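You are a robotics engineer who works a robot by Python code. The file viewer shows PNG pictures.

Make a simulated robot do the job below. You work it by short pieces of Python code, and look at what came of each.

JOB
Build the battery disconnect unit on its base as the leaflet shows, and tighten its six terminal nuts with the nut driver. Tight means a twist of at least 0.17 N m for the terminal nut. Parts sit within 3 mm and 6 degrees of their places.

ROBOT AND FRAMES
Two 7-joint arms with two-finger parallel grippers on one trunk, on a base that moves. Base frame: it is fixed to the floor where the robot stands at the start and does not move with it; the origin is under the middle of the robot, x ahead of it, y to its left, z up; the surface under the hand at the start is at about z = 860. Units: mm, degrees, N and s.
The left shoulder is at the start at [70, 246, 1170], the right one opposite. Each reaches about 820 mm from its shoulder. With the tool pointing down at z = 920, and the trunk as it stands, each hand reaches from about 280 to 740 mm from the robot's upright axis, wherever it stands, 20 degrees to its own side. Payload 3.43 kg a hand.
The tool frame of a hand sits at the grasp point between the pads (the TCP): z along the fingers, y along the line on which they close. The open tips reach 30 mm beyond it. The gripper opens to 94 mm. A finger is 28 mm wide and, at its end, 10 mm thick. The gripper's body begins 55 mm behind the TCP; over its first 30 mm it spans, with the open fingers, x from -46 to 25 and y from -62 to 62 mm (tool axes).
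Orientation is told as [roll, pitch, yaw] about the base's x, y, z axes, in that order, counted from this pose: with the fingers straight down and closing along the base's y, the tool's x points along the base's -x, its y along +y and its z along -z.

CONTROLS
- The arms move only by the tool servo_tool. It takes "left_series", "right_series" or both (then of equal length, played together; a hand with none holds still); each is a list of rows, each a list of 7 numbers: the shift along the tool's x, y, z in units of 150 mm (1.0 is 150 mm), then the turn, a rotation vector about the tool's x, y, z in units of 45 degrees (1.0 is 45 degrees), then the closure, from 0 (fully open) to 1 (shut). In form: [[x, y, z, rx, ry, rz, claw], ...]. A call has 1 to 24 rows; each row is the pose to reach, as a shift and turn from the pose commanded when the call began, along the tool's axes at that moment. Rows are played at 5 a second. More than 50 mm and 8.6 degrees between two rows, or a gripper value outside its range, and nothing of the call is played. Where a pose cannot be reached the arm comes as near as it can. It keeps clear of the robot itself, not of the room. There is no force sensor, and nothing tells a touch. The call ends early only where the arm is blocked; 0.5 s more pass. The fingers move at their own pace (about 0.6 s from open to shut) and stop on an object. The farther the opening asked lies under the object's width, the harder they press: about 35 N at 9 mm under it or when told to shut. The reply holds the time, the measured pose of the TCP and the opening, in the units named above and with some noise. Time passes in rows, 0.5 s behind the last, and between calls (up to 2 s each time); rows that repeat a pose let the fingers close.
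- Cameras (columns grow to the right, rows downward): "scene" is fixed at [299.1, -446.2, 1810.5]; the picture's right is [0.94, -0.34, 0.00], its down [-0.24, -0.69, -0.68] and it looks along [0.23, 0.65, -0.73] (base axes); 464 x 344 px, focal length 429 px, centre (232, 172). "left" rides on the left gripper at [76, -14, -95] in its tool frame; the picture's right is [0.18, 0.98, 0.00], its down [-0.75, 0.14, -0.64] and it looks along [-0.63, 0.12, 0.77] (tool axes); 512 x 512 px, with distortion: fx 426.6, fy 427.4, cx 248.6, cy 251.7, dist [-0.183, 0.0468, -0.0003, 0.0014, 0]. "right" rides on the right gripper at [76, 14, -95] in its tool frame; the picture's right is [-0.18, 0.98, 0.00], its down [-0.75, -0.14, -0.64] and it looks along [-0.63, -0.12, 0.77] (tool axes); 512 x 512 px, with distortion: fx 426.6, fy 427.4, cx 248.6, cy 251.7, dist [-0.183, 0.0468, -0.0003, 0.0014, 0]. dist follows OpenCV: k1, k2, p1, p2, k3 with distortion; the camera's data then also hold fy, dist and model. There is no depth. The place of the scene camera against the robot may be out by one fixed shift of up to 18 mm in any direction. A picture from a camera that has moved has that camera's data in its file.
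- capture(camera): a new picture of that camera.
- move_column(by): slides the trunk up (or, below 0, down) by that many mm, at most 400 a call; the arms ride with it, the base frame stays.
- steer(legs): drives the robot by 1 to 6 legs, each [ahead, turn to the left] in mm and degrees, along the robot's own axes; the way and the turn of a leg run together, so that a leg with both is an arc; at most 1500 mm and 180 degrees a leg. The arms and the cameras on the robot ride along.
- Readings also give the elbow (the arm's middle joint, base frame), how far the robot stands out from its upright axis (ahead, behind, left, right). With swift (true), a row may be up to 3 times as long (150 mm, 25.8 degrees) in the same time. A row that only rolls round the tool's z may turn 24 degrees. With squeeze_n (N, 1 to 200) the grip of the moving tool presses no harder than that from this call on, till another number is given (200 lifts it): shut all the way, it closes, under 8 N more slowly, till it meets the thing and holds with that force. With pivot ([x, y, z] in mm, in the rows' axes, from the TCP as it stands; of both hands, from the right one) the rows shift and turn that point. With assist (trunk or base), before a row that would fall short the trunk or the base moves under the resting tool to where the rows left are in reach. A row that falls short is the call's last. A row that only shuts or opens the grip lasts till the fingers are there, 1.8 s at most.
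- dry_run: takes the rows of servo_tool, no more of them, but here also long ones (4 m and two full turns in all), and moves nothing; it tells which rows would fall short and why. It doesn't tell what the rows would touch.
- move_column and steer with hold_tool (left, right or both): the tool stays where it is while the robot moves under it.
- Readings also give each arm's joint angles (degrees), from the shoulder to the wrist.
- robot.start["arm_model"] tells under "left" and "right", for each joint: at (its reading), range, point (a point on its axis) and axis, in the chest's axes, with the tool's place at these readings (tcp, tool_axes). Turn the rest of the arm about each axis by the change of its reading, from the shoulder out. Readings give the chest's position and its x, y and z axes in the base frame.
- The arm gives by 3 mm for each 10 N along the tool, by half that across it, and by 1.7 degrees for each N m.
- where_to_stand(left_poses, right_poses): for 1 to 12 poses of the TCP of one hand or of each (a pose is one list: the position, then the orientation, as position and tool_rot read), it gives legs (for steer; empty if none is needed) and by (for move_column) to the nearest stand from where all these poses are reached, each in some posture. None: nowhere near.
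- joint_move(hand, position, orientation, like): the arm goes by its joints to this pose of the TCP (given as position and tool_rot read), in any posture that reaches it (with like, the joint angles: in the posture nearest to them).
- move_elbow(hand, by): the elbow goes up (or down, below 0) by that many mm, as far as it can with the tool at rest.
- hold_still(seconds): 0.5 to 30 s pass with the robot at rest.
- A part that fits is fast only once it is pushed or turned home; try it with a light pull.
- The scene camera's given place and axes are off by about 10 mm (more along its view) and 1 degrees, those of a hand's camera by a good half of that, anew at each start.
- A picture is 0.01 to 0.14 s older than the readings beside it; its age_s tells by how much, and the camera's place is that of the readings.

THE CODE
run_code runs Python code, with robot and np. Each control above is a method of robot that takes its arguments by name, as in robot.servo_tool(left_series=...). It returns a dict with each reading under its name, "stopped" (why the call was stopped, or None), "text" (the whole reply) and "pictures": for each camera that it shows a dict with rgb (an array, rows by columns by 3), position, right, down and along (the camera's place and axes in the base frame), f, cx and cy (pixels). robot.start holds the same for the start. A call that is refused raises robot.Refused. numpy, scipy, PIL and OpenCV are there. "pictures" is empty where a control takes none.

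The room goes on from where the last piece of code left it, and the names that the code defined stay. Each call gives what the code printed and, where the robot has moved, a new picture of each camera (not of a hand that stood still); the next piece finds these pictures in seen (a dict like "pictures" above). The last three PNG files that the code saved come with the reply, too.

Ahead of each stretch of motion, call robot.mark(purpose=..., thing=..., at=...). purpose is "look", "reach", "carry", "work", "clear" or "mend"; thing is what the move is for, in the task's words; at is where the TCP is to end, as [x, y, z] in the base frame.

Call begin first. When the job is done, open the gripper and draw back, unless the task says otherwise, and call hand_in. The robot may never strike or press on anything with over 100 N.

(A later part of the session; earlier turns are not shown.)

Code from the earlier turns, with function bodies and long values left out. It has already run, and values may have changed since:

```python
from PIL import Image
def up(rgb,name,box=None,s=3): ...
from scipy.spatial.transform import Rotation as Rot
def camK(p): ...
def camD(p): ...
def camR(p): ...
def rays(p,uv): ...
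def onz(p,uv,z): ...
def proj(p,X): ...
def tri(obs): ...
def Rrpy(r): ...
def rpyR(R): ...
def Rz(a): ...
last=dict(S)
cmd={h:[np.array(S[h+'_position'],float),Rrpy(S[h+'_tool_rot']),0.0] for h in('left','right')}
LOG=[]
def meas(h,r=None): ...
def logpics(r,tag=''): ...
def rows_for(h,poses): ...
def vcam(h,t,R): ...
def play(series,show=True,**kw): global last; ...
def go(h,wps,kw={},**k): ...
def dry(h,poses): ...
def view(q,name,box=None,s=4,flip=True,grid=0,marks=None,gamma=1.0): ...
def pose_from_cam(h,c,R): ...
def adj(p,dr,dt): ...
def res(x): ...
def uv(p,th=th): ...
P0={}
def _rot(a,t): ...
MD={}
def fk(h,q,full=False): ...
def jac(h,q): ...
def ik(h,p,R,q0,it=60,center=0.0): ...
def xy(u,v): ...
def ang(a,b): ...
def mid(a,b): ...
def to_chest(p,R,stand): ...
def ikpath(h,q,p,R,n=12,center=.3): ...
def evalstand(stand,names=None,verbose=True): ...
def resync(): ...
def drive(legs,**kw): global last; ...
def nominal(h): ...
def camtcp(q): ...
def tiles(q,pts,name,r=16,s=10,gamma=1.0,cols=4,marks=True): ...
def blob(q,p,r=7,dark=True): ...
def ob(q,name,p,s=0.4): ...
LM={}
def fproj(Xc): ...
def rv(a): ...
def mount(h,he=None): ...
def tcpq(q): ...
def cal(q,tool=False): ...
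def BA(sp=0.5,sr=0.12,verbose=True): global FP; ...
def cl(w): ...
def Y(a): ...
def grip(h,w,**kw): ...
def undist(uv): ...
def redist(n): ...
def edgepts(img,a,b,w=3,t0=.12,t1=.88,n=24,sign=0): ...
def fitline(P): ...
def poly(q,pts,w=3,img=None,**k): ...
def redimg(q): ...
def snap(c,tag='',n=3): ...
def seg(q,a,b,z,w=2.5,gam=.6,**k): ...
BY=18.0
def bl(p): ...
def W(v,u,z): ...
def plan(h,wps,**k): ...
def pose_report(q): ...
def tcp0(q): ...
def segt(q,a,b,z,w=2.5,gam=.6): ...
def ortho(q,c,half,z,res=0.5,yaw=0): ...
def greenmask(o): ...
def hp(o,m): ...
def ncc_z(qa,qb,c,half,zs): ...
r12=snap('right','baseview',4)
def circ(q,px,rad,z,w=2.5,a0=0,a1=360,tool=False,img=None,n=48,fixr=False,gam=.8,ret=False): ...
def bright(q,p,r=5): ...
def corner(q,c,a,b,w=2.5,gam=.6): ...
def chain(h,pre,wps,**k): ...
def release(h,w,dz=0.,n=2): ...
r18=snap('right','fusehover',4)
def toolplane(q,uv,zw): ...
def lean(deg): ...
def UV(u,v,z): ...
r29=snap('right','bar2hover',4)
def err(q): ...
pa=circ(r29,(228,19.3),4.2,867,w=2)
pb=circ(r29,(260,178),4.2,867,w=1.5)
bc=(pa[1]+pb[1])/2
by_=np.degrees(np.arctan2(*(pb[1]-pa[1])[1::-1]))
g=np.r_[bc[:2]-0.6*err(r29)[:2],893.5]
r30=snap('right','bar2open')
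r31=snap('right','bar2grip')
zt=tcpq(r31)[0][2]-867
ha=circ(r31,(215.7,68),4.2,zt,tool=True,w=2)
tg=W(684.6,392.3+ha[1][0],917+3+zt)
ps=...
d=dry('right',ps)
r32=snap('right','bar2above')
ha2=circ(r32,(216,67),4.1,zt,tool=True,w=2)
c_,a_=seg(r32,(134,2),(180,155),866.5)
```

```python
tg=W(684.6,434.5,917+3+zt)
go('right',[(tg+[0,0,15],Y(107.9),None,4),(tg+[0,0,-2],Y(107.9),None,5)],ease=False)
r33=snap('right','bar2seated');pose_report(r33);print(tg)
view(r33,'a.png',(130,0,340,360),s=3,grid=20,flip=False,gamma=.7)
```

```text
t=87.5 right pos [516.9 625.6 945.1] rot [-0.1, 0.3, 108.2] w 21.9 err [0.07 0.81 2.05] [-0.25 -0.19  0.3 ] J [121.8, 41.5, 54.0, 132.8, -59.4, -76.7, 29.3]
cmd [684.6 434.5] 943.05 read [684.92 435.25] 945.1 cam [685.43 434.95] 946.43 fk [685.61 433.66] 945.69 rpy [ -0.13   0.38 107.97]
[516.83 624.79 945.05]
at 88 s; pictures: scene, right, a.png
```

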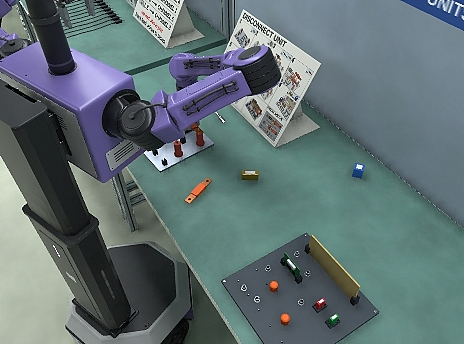

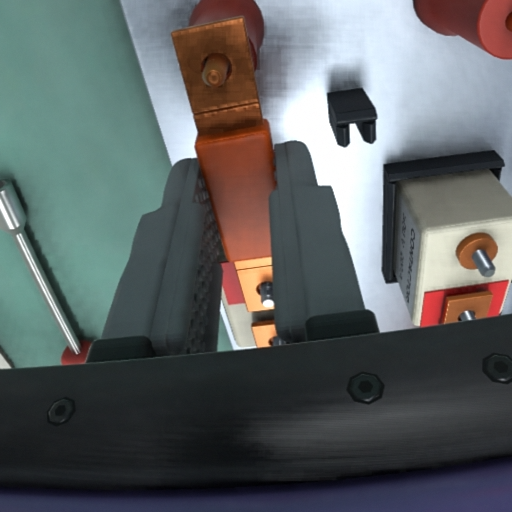

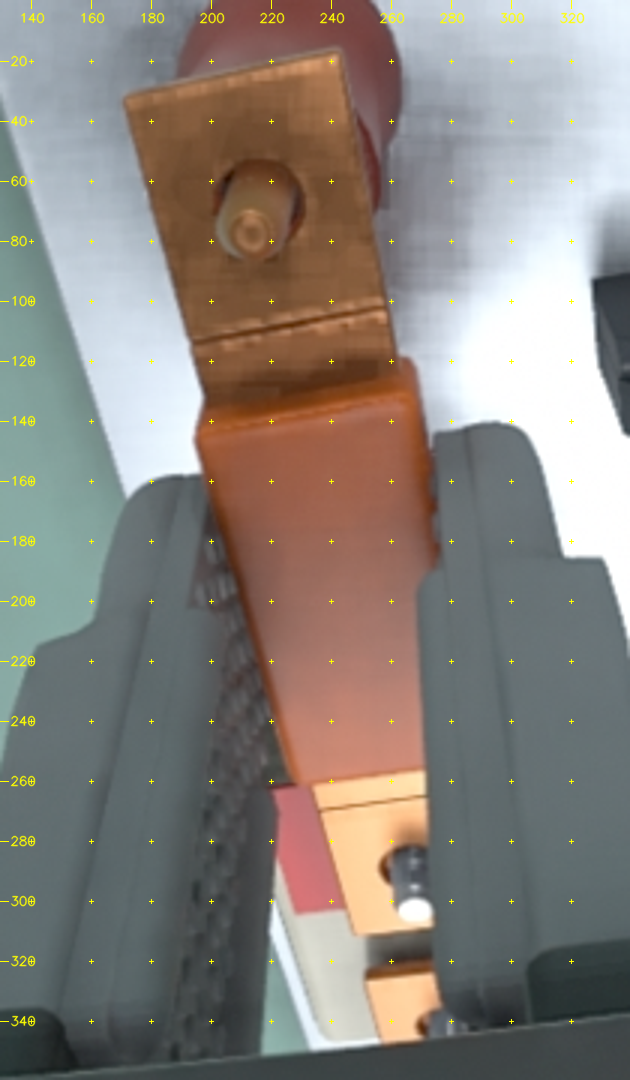

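```python
def chestT(r=None):
    r=r or last;ax=np.array(r['chest axes']);return np.array(r['chest position']),np.degrees(np.arctan2(ax[0][1],ax[0][0]))
def drive(legs,**kw):
    """carry the commanded poses along with the base, judged from both hands' and the chest's readings"""
    global last
    c0,h0=chestT();m0={h:meas(h)[0] for h in cmd}
    r=robot.steer(legs=legs,**kw);last={**last,**r};c1_,h1=chestT()
    Rd=Rz(h1-h0);t=np.mean([c1_-Rd@c0]*2+[meas(h)[0]-Rd@m0[h] for h in cmd],0);t[2]=0
    for h in cmd: cmd[h][0]=Rd@cmd[h][0]+t;cmd[h][1]=Rd@cmd[h][1]
    print(r['stopped'],'t',r['time_s'],'robot',r['robot x, y, heading'],'chest',r['chest position'],round(h1,2),[(h,meas(h)[0],meas(h)[0]-cmd[h][0]) for h in cmd])
    return r
b1c=(LM['b1A']+LM['b1B'])/2;b1y=np.degrees(np.arctan2(*(LM['b1B']-LM['b1A'])[1::-1]));hd=chestT()[1];print(b1c,b1y,hd)
hov=np.r_[b1c[:2],982]-4*Rz(b1y)[:,0];D=170*Rz(hd)[:,0]
p=cmd['right'][0]
robot.mark(purpose='clear',thing='bus bar',at=(p+[0,0,50]).tolist())
ps=chain('right',release('right',38,1),[(p+[0,0,55],Y(104),cl(40),30),(hov+D,Y(b1y),cl(42))],blend=1.0)
d=dry('right',ps);print(len(ps),d);assert 'every row' in d
robot.mark(purpose='reach',thing='bus bar',at=[float(b1c[0]),float(b1c[1]),894])
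play({'right':ps});r34=snap('right','prebar1',3)
drive([[-170,0]])
r35=snap('right','bar1hover',4);pose_report(r35)
view(r35,'a.png',(100,0,420,280),s=4,grid=20,flip=False,gamma=.8)
```

```text
[468.57 391.53 867.02] 36.21612398048313 34.10957649793079
14 every row is in reach
t=91.3 right pos [607.5 486.  980.2] rot [0.2, 0.0, 36.2] w 42.1 err [ 1.4  1.5 -1.8] [ 0.16  0.12 -0.02] J [151.0, 84.0, 28.4, 138.6, -54.7, -103.1, 81.5]
None t 93.2 robot [18.3, 440.0, 34.2] chest [19.5, 437.9, 1170.2] 33.99 [('left', array([ 117.8, 1009.8, 1130. ]), array([ 2.13,  2.11, -1.3 ])), ('right', array([468.1, 390.2, 982.6]), array([0.57, 1.47, 0.6 ]))]
cmd [564.77 225.23] 982.0 read [565.77 226.45] 982.6 cam [565.79 227.24] 981.66 fk [565.28 226.66] 982.19 rpy [ 0.19  0.07 35.93]
at 93 s; pictures: scene, right, left, a.png
```

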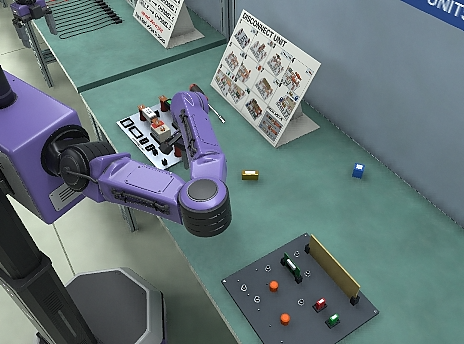

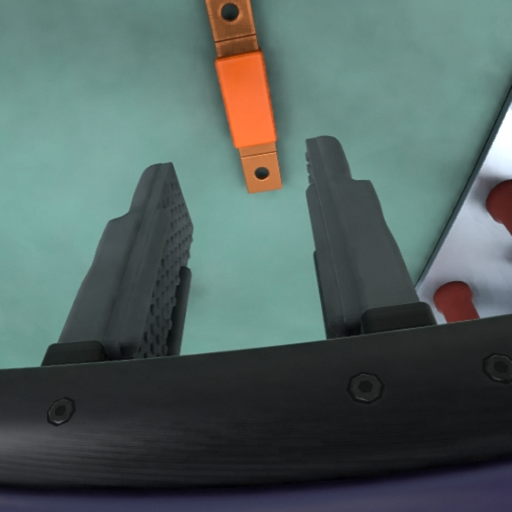

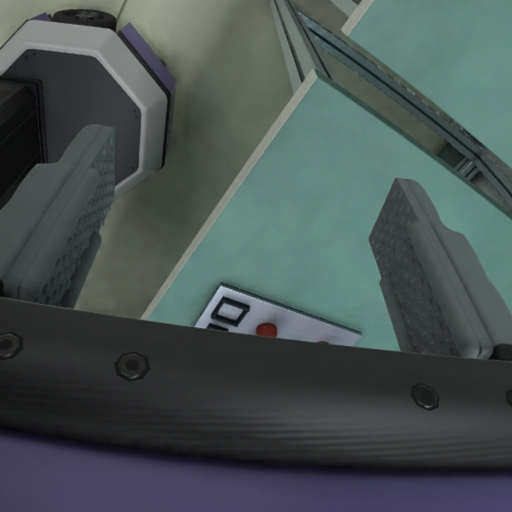

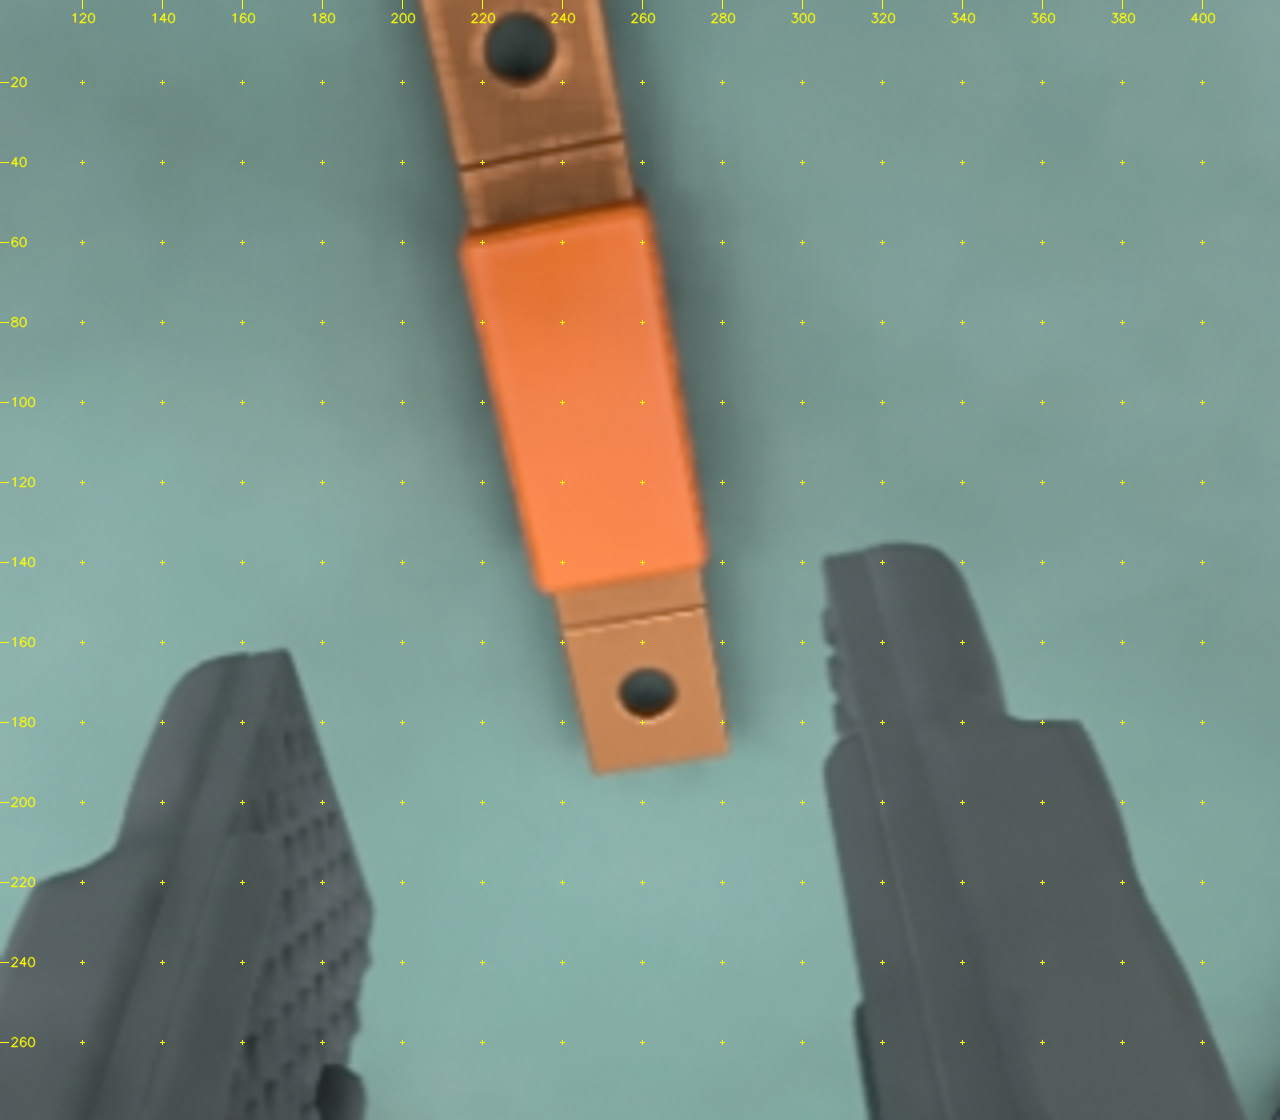

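```python
pa=circ(r35,(229.5,11.5),4.2,867,w=2);pb=circ(r35,(261.3,172.7),4.2,867,w=1.5);print(pa,pb)
bc=(pa[1]+pb[1])/2;by_=np.degrees(np.arctan2(*(pb[1]-pa[1])[1::-1]));print(bc,by_,np.linalg.norm(pb[1]-pa[1]),last['right_elbow'])
cmd['right'][0]=cmd['right'][0]+[0.3,1.0,0]
g=np.r_[bc[:2],893.7]
assert abs(by_-36.2)<2
ps=plan('right',[(g+[0,0,35],Y(by_),cl(40),30),(g+[0,0,8],Y(by_),cl(38),20),(g,Y(by_),cl(38),8)]);d=dry('right',ps);assert 'every row' in d,d
play({'right':ps});r36=snap('right','bar1open');pose_report(r36)
grip('right',6);r37=snap('right','bar1grip');pose_report(r37)
zt=tcpq(r37)[0][2]-867
ha=circ(r37,(215.7,66),4.2,zt,tool=True,w=5);print(zt,ha)
view(r37,'a.png',(100,0,420,360),s=3,grid=20,flip=False,gamma=.8,marks=[ha[0]])
```

```text
(array([229.44,  11.75]), array([433.83, 365.68, 867.  ]), np.float64(4.041328214471245), np.float64(0.03219717799314026)) (array([261.42, 172.79]), array([502.87, 416.08, 867.  ]), np.float64(3.9013348473129206), np.float64(0.02915326408947161))
[468.35 390.88 867.  ] 36.134674226475944 85.47506217586461 [412.0, 60.6, 1195.6]
t=95.0 right pos [468.1 391.8 893.7] rot [0.2, 0.3, 36.0] w 38.3 err [-0.25  0.92  0.  ] [-0.01  0.36 -0.14] J [136.7, 77.1, 23.6, 135.8, -74.5, -81.9, 75.9]
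cmd [566.22 227.02] 893.7 read [566.26 227.97] 893.7 cam [567.38 228.09] 894.01 fk [566.78 228.18] 893.28 rpy [ 0.15  0.34 35.8 ]
t=95.6 right pos [468.2 393.2 893.4] rot [0.2, 0.3, 36.0] w 22.1 err [-0.15  2.32 -0.3 ] [-0.01  0.36 -0.14] J [136.9, 77.2, 23.6, 135.9, -74.3, -82.1, 75.9]
cmd [566.22 227.02] 893.7 read [566.79 229.27] 893.4 cam [566.68 228.36] 894.36 fk [566.59 228.41] 894.22 rpy [ 0.06  0.32 35.9 ]
26.99478847252692 (array([214.82,  58.77]), array([43.8 , -0.06, 26.99]), np.float64(4.079025099536456), np.float64(0.033733840601151144))
at 96 s; pictures: scene, right, a.png
```

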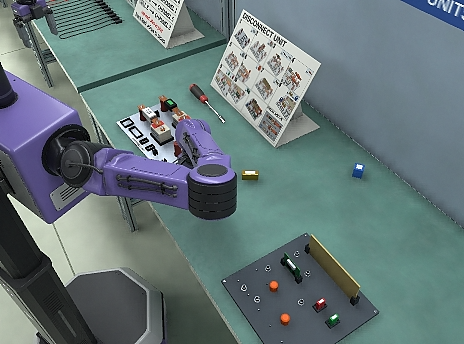

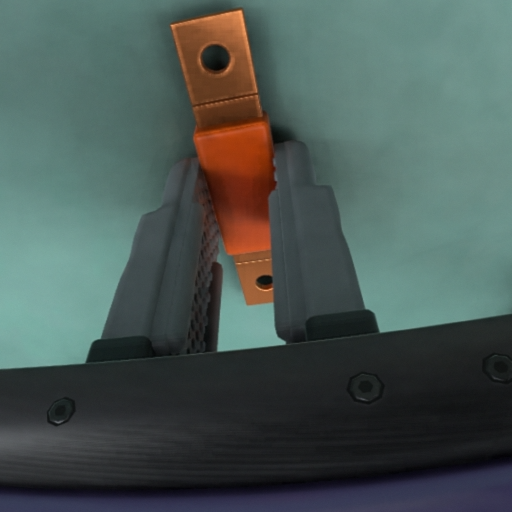

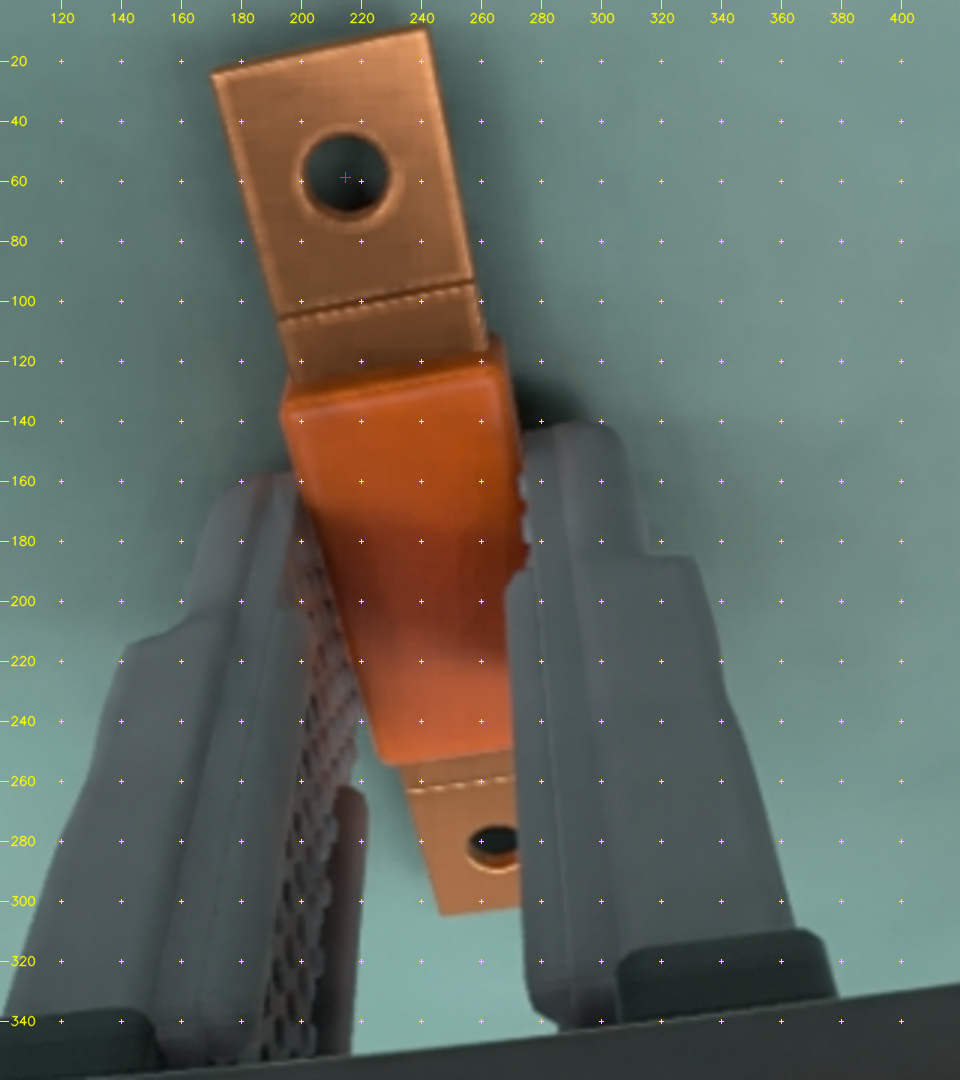

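```python
tg=W(600.5,392.4+ha[1][0]-0.3,917+3.5+zt);print(tg,bl(tg))
robot.mark(purpose='carry',thing='bus bar',at=tg.tolist())
ps=plan('right',[(g+[0,5,95],Y(by_+18),None,30),(tg+[0,0,50]-15*Rz(BY)[:,1],Y(104),None,45),(tg+[0,0,30],Y(108),None,18),(tg+[0,0,19],Y(108),None,8)],blend=1.2);d=dry('right',ps);print(len(ps),d)
assert 'every row' in d
play({'right':ps});r38=snap('right','bar1above');pose_report(r38);print(last['right_elbow'])
view(r38,'a.png',(0,0,512,380),s=2.5,grid=20,flip=False,gamma=.7)
view(r38,'b.png',(185,28,245,88),s=14,grid=5,flip=False,gamma=.8)
```

```text
[436.41 600.13 947.49] [600.5 435.9]
14 every row is in reach
t=98.9 right pos [440.6 601.4 965.2] rot [0.1, -0.4, 108.0] w 22.1 err [ 4.19  1.27 -1.29] [0.35 0.22 0.  ] J [118.2, 32.9, 57.8, 112.8, -50.5, -79.2, 18.2]
cmd [600.5 435.9] 966.49 read [604.88 435.81] 965.2 cam [604.58 437.35] 965.57 fk [603.47 436.69] 965.54 rpy [  0.06  -0.22 107.69]
[489.5, 290.8, 1277.4]
at 99 s; pictures: scene, right, a.png, b.png
```

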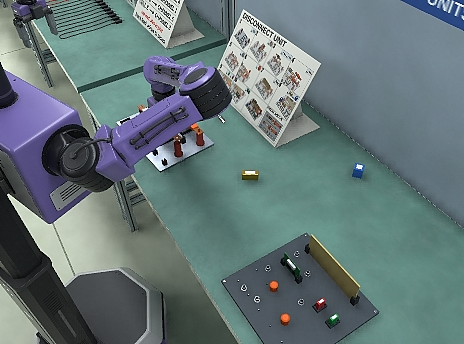

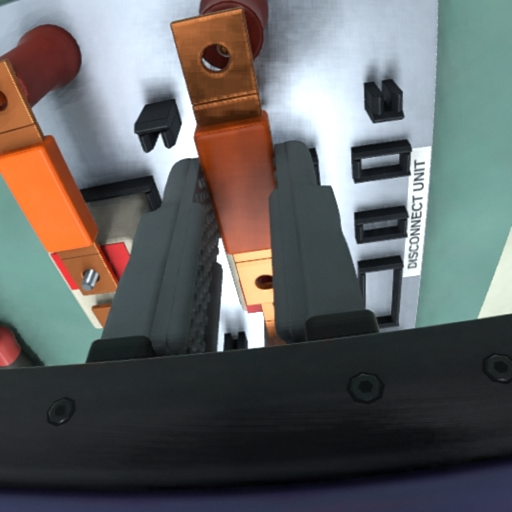

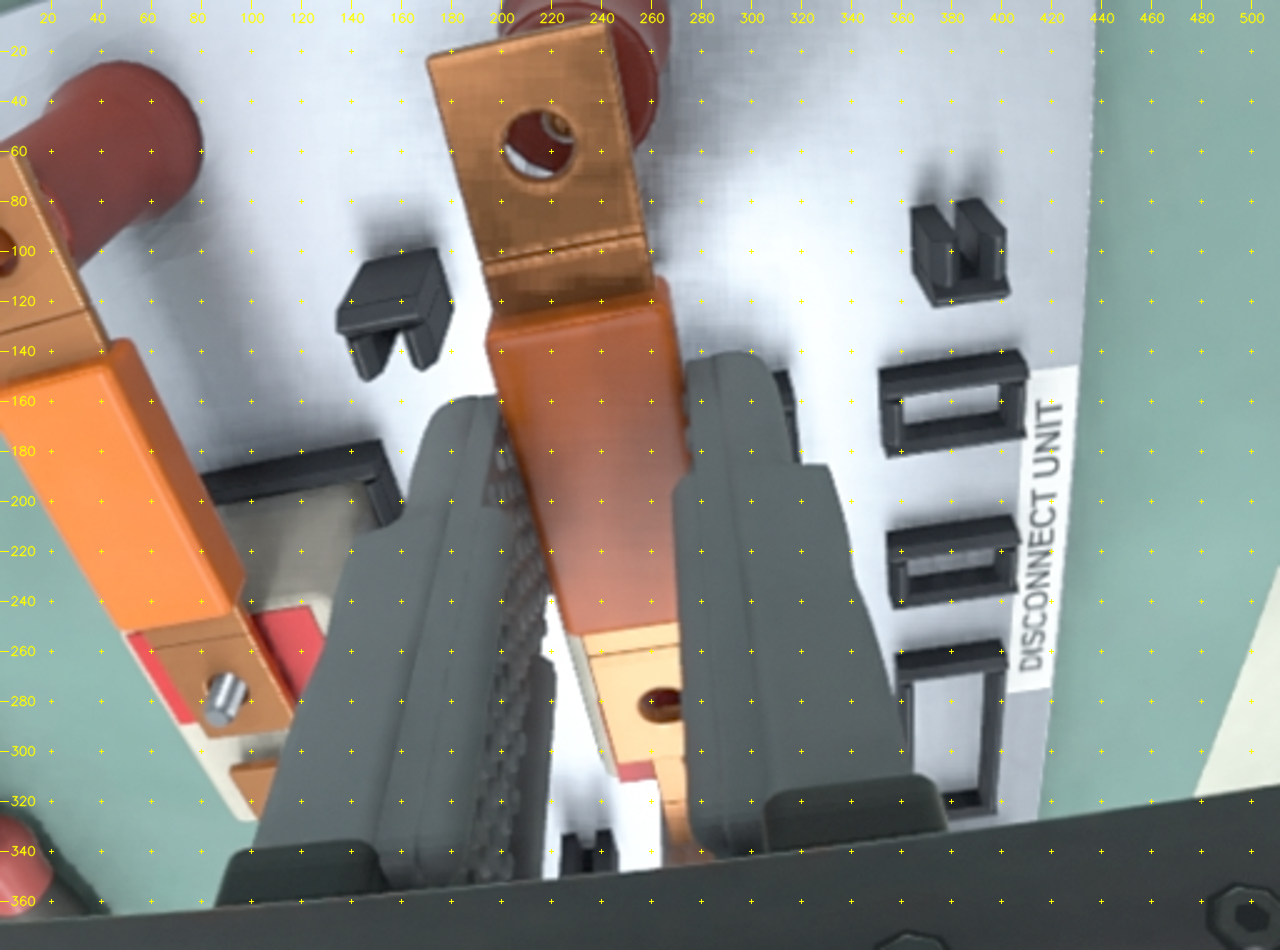

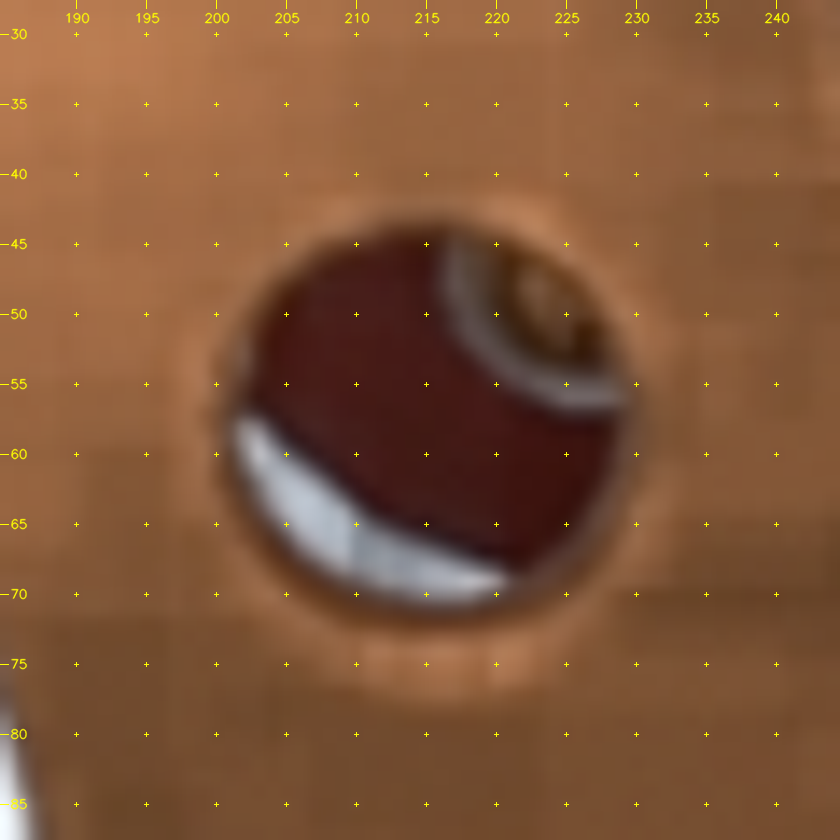

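```python
r39=snap('right','bar1above2');pose_report(r39)
print(np.abs(r39['rgb'].astype(int)-r38['rgb']).mean(),np.abs(seen['right']['rgb'].astype(int)-r38['rgb']).mean())
for n,p,z in[('pinFR',(226.2,47.5),930),('studBR',(86.5,285.5),928.3)]: print(n,toolplane(r38,p,z),bl(onz(cal(r38),p,z)))
c_,a_=seg(r38,(437.5,2),(431,140),866.5);print(bl(c_),a_)
print(circ(r38,(215,58.5),4.1,zt,tool=True,w=2),onz(cal(r38,True),(264.7,282),zt))
for q in LOG:
    if q['cam']=='right' and 'J' in q: print(q['tag'],bl(err(q)),err(q)[2].round(1),Rot.from_matrix(tcp0(q)[1]@q['cmd'][1].T).as_rotvec(degrees=True))
```

```text
cmd [600.5 435.9] 966.49 read [604.88 435.81] 965.2 cam [604.58 437.35] 965.57 fk [603.47 436.69] 965.54 rpy [  0.06  -0.22 107.69]
0.707373301188151 2.9659996032714844
pinFR [44.36  2.82 35.21] [601.35 392.45]
studBR [-40.41 -79.38  37.22] [683.71 477.07]
[515.79 431.06] 107.98132552239095
(array([215.28,  56.76]), array([44.31,  0.18, 26.99]), np.float64(3.730619248945429), np.float64(0.06456405977591162)) [-41.93  -0.22  26.99]
c1overbase [-2.3   0.14] 0.7 [ 0.24 -0.13  0.  ]
c1above [0.23 1.93] -0.8 [ 0.09 -0.03  0.05]
c1pressed [0.31 0.57] 7.3 [ 0.1  -0.04 -0.03]
c1pull [-0.    0.37] 0.6 [ 0.13 -0.02  0.  ]
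c1pressed2 [0.26 0.87] 11.6 [ 0.12 -0.06 -0.01]
c1pull2 [0.11 1.18] -2.2 [ 0.12 -0.1  -0.05]
c1pull3 [0.06 1.1 ] -1.5 [ 0.1  -0.16  0.02]
baseview [-0.3   0.21] 1.2 [ 0.16 -0.03  0.13]
c2hover [0.06 1.01] -2.7 [ 0.05  0.02 -0.04]
c2open [-0.66  1.21] -1.1 [0.03 0.28 0.01]
c2grip [-0.64  1.18] -1.1 [0.07 0.28 0.04]
c2above [-1.42 -0.18] -1.5 [-0.01  0.34  0.11]
c2seated [-0.81 -0.21] 3.9 [0.11 0.18 0.16]
fusehover [-1.75 -0.29] -3.0 [0.13 0.18 0.16]
fuseopen [ 0.12 -0.84] -1.6 [-0.04  0.1   0.16]
fusegrip [-0.62  0.18] -1.7 [-0.01  0.16  0.12]
fuseabove [-1.83 -0.78] -0.2 [ 0.18  0.25 -0.19]
fuseseated [-0.91 -0.72] 1.3 [-0.05 -0.03 -0.15]
preshunt [ 0.36 -1.36] -2.1 [-0.09  0.33  0.13]
shunthover [ 0.12 -1.1 ] -0.1 [-0.04  0.08 -0.08]
shuntopen [2.36 0.75] -1.6 [-0.11  0.4  -0.22]
shuntgrip [2.21 0.71] -1.8 [-0.13  0.41 -0.23]
shuntabove [ 1.52 -1.23] 1.3 [-0.    0.15  0.12]
shuntseated [ 2.16 -0.82] 2.1 [-0.01 -0.03  0.1 ]
bar2hover [1.77 1.7 ] -0.8 [ 0.01  0.13 -0.06]
bar2open [-0.04  1.05] -1.3 [-0.27  0.3  -0.2 ]
bar2grip [-0.08  1.24] -1.5 [-0.28  0.27 -0.16]
bar2above [0.66 0.81] 0.9 [-0.3   0.04  0.14]
bar2seated [0.72 0.12] 2.7 [-0.28 -0.2   0.23]
prebar1 [1.19 1.14] -0.5 [ 0.14  0.19 -0.13]
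bar1hover [0.84 1.55] 0.1 [ 0.13  0.14 -0.05]
bar1open [0.59 1.06] -0.0 [-0.05  0.33 -0.2 ]
bar1grip [0.47 1.66] 0.3 [-0.05  0.31 -0.15]
bar1above [3.81 0.72] -1.1 [ 0.25  0.18 -0.11]
bar1above2 [3.81 0.72] -1.1 [ 0.25  0.18 -0.11]
at 99 s; pictures: none, as the robot has not moved
```

```python
tg=W(598.4,435.9,917+3.5+zt)
go('right',[(tg+[0,0,15.5],Y(108),None,2)],ease=False)
r40=snap('right','bar1above3');pose_report(r40)
view(r40,'b.png',(185,28,245,88),s=14,grid=5,flip=False,gamma=.8,marks=[proj(cal(r40,True),[44,0,tcpq(r40)[0][2]-930])])
c_,a_=seg(r40,(437.5,2),(431,140),866.5,w=6);print(bl(c_),a_)
```

```text
t=99.8 right pos [436.6 600.5 962.3] rot [0.1, -0.4, 107.9] w 22.1 err [ 2.19  1.02 -0.69] [ 0.35  0.22 -0.1 ] J [118.2, 32.9, 57.5, 113.4, -51.1, -78.6, 18.7]
cmd [598.4 435.9] 962.99 read [600.8  436.19] 962.3 cam [600.86 437.15] 963.16 fk [600.68 436.35] 962.93 rpy [  0.21  -0.31 107.76]
[515.14 429.73] 107.96339376889023
at 100 s; pictures: scene, b.png
```

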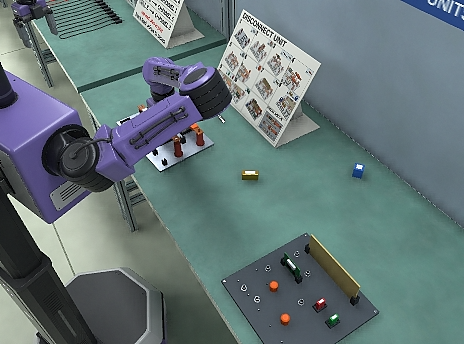

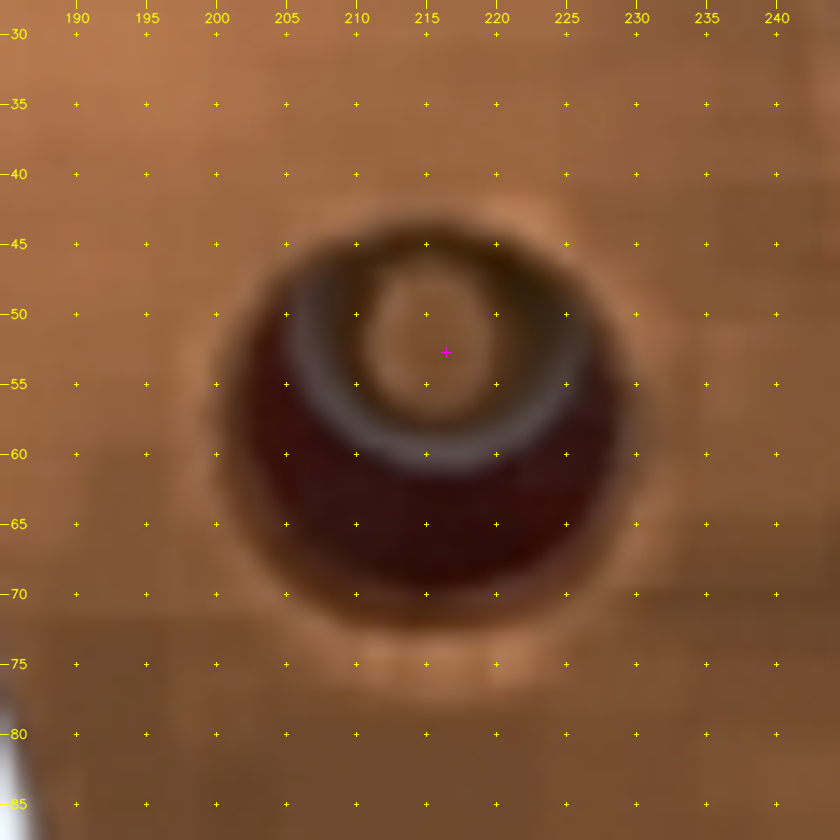

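```python
tg=W(598.8,435.9,917+3.5+zt)
go('right',[(tg+[0,0,-2],Y(108),None,5)],ease=False)
r41=snap('right','bar1seated');pose_report(r41);print(tg)
view(r41,'a.png',(130,0,340,360),s=3,grid=20,flip=False,gamma=.7)
```

```text
t=101.1 right pos [436.5 600.8 947.2] rot [0.1, 0.2, 108.0] w 22.1 err [1.71 1.2  1.71] [-0.22  0.03 -0.  ] J [116.7, 31.8, 56.4, 112.9, -53.2, -76.9, 18.6]
cmd [598.8 435.9] 945.49 read [600.79 436.51] 947.2 cam [600.06 437.12] 947.92 fk [600.03 437.01] 947.34 rpy [  0.16   0.26 107.77]
[434.79 599.6  947.49]
at 101 s; pictures: scene, right, a.png
```

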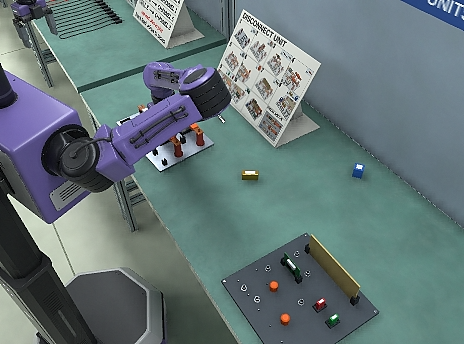

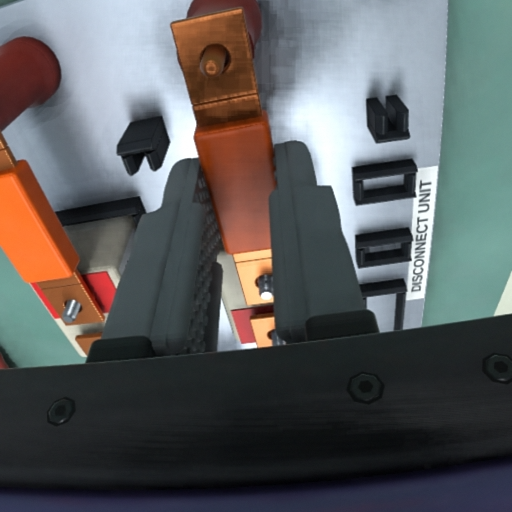

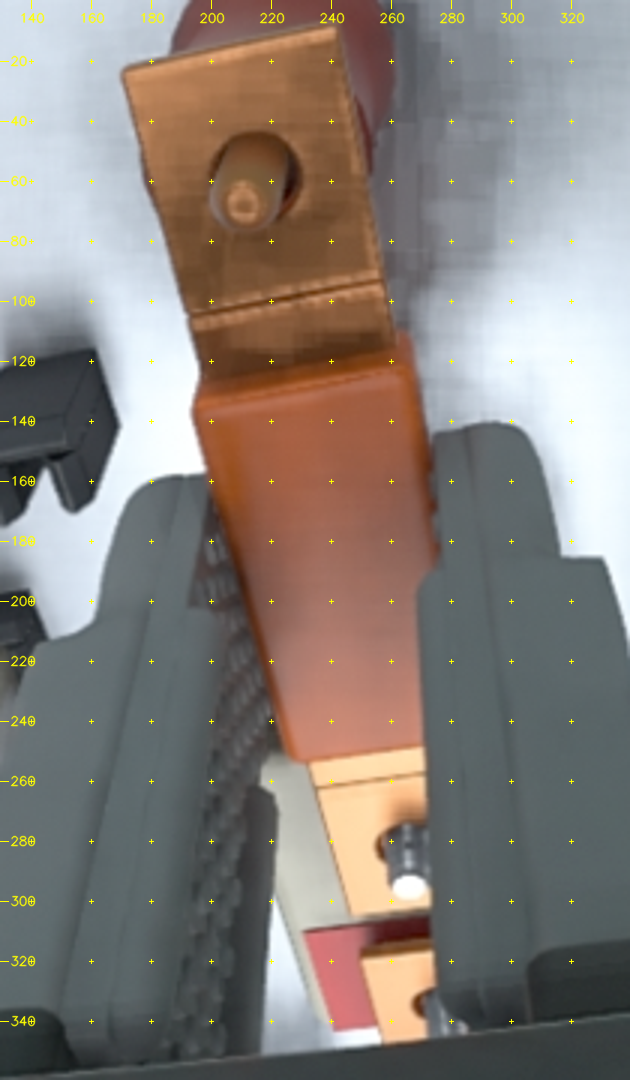

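```python
view(r18,'a.png',(0,160,100,350),s=7,grid=10,flip=False,gamma=.6)
for z in(864,866,870): print(onz(cal(r18),[(60,222),(56,182),(6,94),(9,30)],z))
print({k:P0[k]+[-3,-4,0] for k in('n1','n2','n3','n4','n5','n6','cap1','cap2')})
```

```text
[[562.95  71.54 864.  ]
 [534.    78.15 864.  ]
 [478.52  65.44 864.  ]
 [446.64  77.98 864.  ]]
[[561.56  72.73 866.  ]
 [532.88  79.28 866.  ]
 [477.92  66.69 866.  ]
 [446.34  79.11 866.  ]]
[[558.76  75.12 870.  ]
 [530.63  81.54 870.  ]
 [476.73  69.19 870.  ]
 [445.75  81.38 870.  ]]
{'n1': array([481.99,  42.37, 868.  ]), 'n2': array([500.6,   3.3, 868. ]), 'n3': array([558.22,  72.69, 868.  ]), 'n4': array([645.79,  86.39, 868.  ]), 'n5': array([645.82,  25.63, 868.  ]), 'n6': array([596.79, -39.18, 868.  ]), 'cap1': array([550.2 ,  17.58, 885.  ]), 'cap2': array([541.69, -68.15, 885.  ])}
at 101 s; pictures: a.png
```

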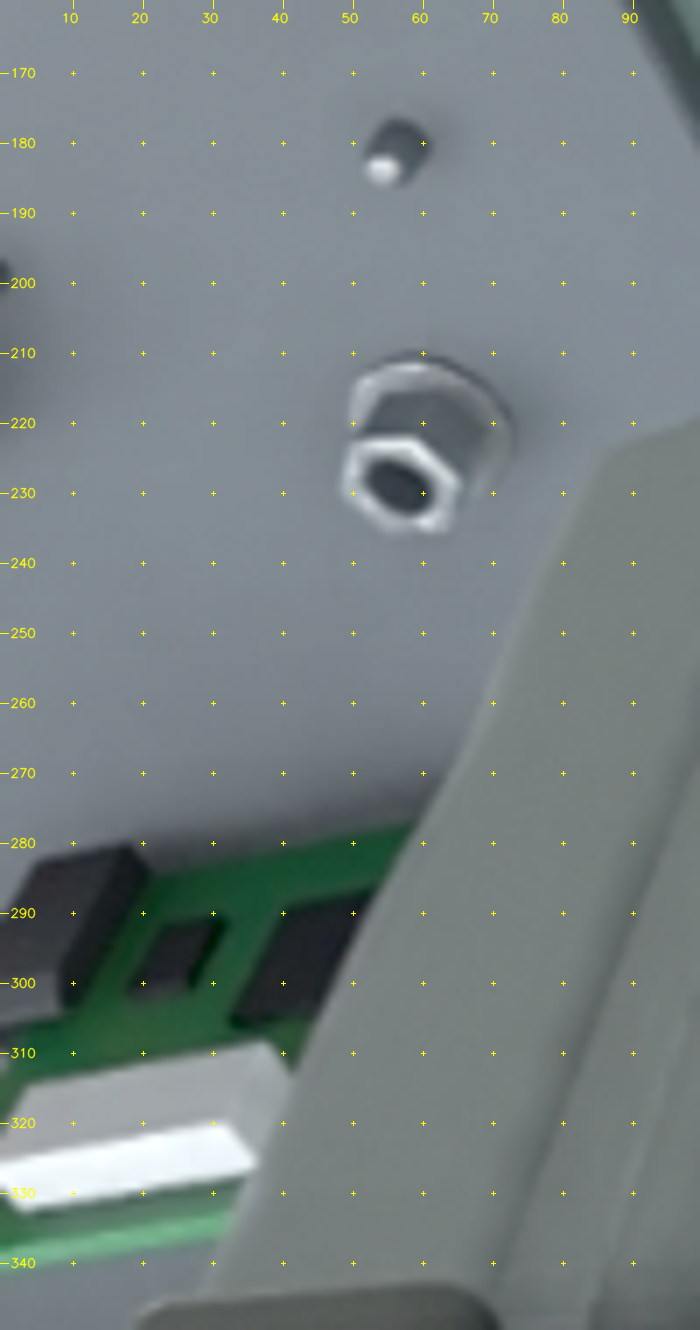

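```python
cmd['right'][0]=cmd['right'][0]+Rz(BY)@[0.8,0.6,0]
p=cmd['right'][0]
robot.mark(purpose='clear',thing='bus bar',at=(p+[0,0,50]).tolist())
ps=chain('right',release('right',38,1),[(p+[0,0,55],Y(105),cl(40),30),((530,330,1020),Y(58),cl(70)),((490,25,1000),Y(12),0)],blend=1.3)
d=dry('right',ps);print(len(ps),d);assert 'every row' in d
robot.mark(purpose='reach',thing='terminal nut',at=[482,42,898])
play({'right':ps});r42=snap('right','tray',5);pose_report(r42);print(last['right_elbow'])
view(r42,'a.png',(0,0,512,380),s=2.7,grid=20,flip=False,gamma=.7)
```

```text
19 every row is in reach
t=105.8 right pos [490.   27.8 998.5] rot [0.3, 0.3, 12.0] w 92.0 err [ 0.   2.8 -1.5] [ 0.23  0.36 -0.  ] J [113.0, 141.5, 87.0, 119.0, -46.3, -139.8, 52.2]
cmd [ 473.74 -127.64] 1000.0 read [ 474.61 -124.98] 998.5 cam [ 474.   -125.56] 998.59 fk [ 474.11 -125.09] 998.56 rpy [ 0.28  0.41 11.73]
[170.8, -1.9, 1087.4]
at 106 s; pictures: scene, right, a.png
```

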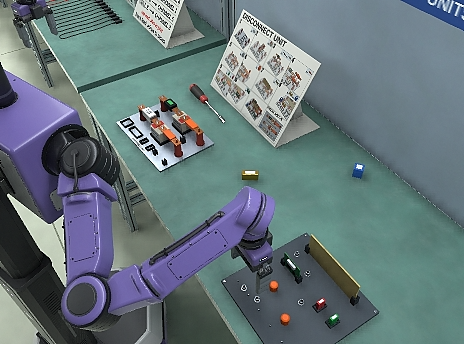

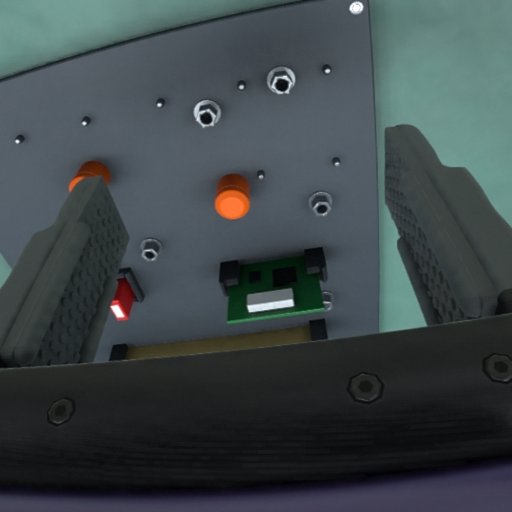

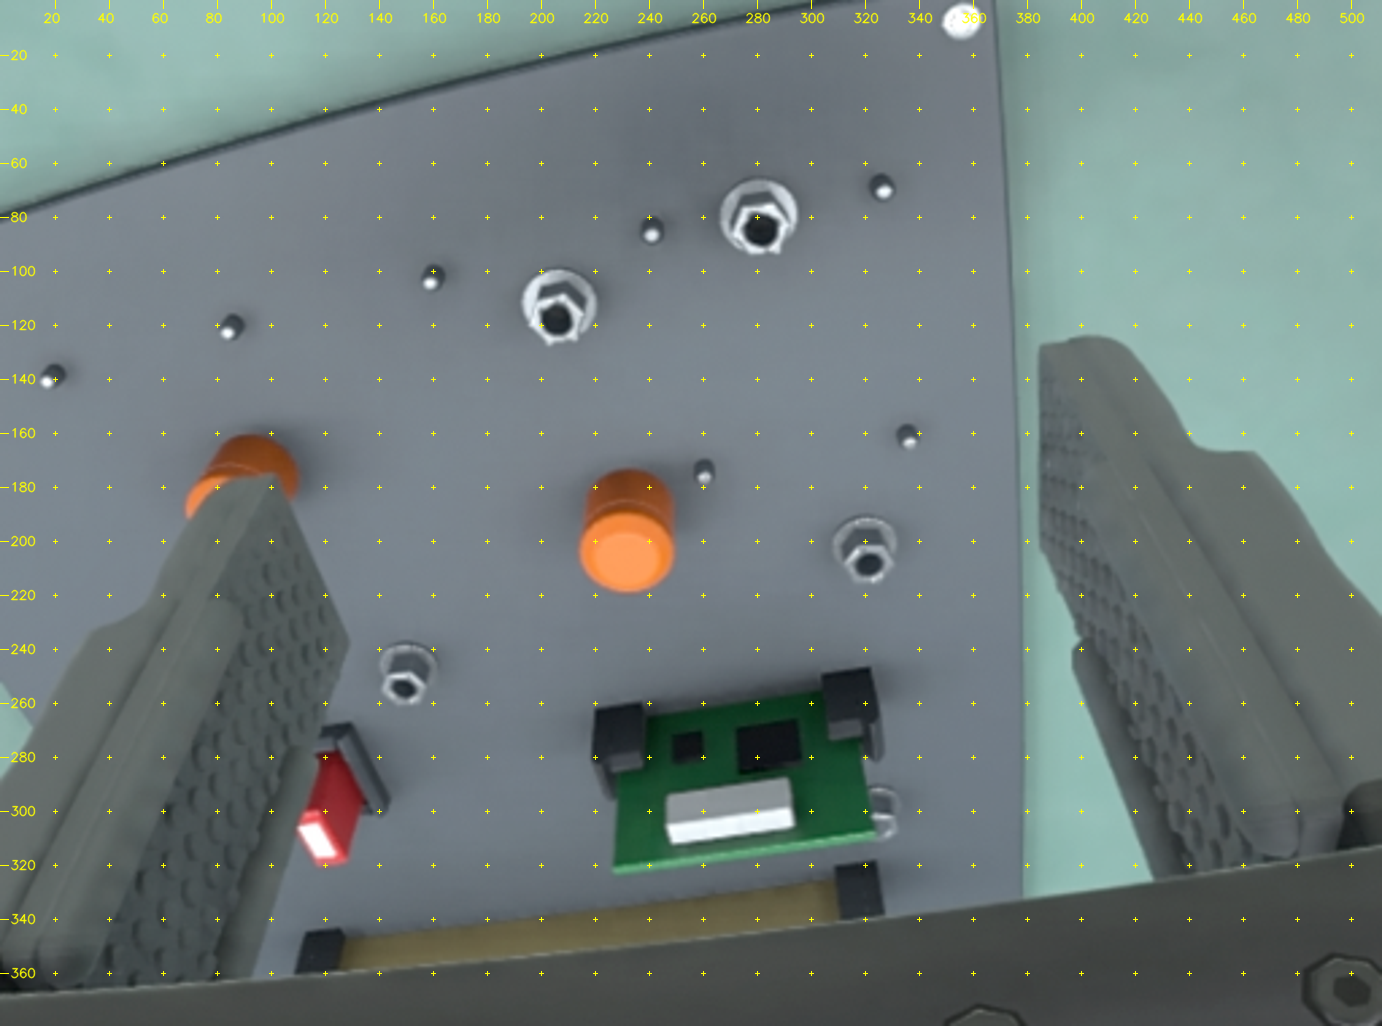

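```python
seq=[q for q in LOG if q['cam']=='right' and 'J' in q]
def chestpose(q): t,R=q['cmd'][0],q['cmd'][1];return q['chestR'].T@(t-q['chest']),q['chestR'].T@R
def simpath(h,q,poses,wt=np.ones(7),cen=0.,sub=3):
    q=np.array(q,float);lim=MD[h]['lim'];mid_=lim.mean(1);hw=(lim[:,1]-lim[:,0])/2;out=[]
    for p,R in poses:
        for k in range(sub):
            pc,Rc,J=jac(h,q);e=np.r_[p-pc,Rot.from_matrix(R@Rc.T).as_rotvec()*200]/(max(sub-k-1,1))
            Wi=np.diag(1/wt);Jp=Wi@J.T@np.linalg.inv(J@Wi@J.T+4*np.eye(6));dq=Jp@e
            if cen: x=(q-mid_)/hw;dq+=(np.eye(7)-Jp@J)@(-cen*x**3)
            q=np.clip(q+np.degrees(dq),lim[:,0],lim[:,1])
        out.append(q.copy())
    return np.array(out)
def line(p0,R0_,p1,R1,n=14):
    r_=Rot.from_matrix(R1@R0_.T).as_rotvec();return [(p0+(p1-p0)*k/n,Rot.from_rotvec(r_*k/n).as_matrix()@R0_) for k in range(1,n+1)]
for a,b in zip(seq[:-1],seq[1:]):
    if np.abs(a['J']-b['J']).max()<8: continue
    L=line(*fk('right',a['J']),*fk('right',b['J']))
    print(a['tag'],b['tag'],b['J'].round(),'pinv',(simpath('right',a['J'],L)[-1]-b['J']).round())
tiles(r42,[(280,82),(207,114),(321,203),(151,250)],'a.png',r=20,s=8,gamma=.8,marks=False)
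o=ortho(r42,np.array([545,15]),110,875,res=0.2,yaw=0);Image.fromarray(o.astype(np.uint8)).save('b.png')
```

```text
c1overbase c1above [133. -12.  19.  88.   5. -52. -33.] pinv [ 1. -2. -2.  0.  4.  0. -3.]
c1pull3 baseview [160.   2.  20. 109.   6. -62. -35.] pinv [ 0. -0. -0.  0.  1.  0. -1.]
baseview c2hover [ 126.   58.   -3.   33.    0.  -94. -106.] pinv [ 0.  1.  4.  0. -4. -1.  1.]
c2hover c2open [ 117.   60.   -1.   40.   -2.  -79. -111.] pinv [-0. -0. -0.  0.  0.  0. -0.]
c2grip c2above [143. -13.  26. 105.   2. -43. -28.] pinv [ 1. -3. -1.  0.  5.  0. -4.]
c2seated fusehover [165.   3. -52. 138.  29. -37. -34.] pinv [  5.   6.   1.   0. -18.   2.  15.]
fusehover fuseopen [153.  18. -46. 134.  32. -19. -44.] pinv [ 1.  1.  0. -0. -5.  1.  4.]
fusegrip fuseabove [138. -13.  34.  92.  -4. -55. -12.] pinv [  8. -10. -10.   0.  27.   1. -19.]
fuseseated preshunt [131.  43.  10.  64. -18. -75. -59.] pinv [ 0. -1. -1.  0.  1.  0. -1.]
shunthover shuntopen [111.  39.  16.  51. -14. -68. -64.] pinv [-0.  0.  1. -0. -1. -0.  0.]
shuntgrip shuntabove [123.  13.  59. 111. -45. -71.  28.] pinv [ 25. -22. -20.   0.  36.  24. -36.]
shuntseated bar2hover [ 151.   83.   26.  110.  -52. -103.   86.] pinv [ 15. -22. -28.  -0.   8.  25. -15.]
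bar2hover bar2open [138.  78.  23. 106. -63. -81.  78.] pinv [-1.  0.  1.  0. -0. -0.  0.]
bar2grip bar2above [125.  42.  55. 133. -55. -78.  28.] pinv [ 1. -1. -1. -0.  0.  1. -1.]
bar2seated prebar1 [ 151.   84.   28.  139.  -55. -103.   82.] pinv [ 2. -0. -2. -0. -0.  1. -0.]
bar1hover bar1open [137.  77.  24. 136. -74. -82.  76.] pinv [-1.  0.  1.  0. -0. -0.  0.]
bar1grip bar1above [118.  33.  58. 113. -50. -79.  18.] pinv [-1.  0.  1.  0. -0. -1.  1.]
bar1seated tray [ 113.  142.   87.  119.  -46. -140.   52.] pinv [ 10.   1.  -3.   0.   7. -16.  11.]
at 106 s; pictures: a.png, b.png
```

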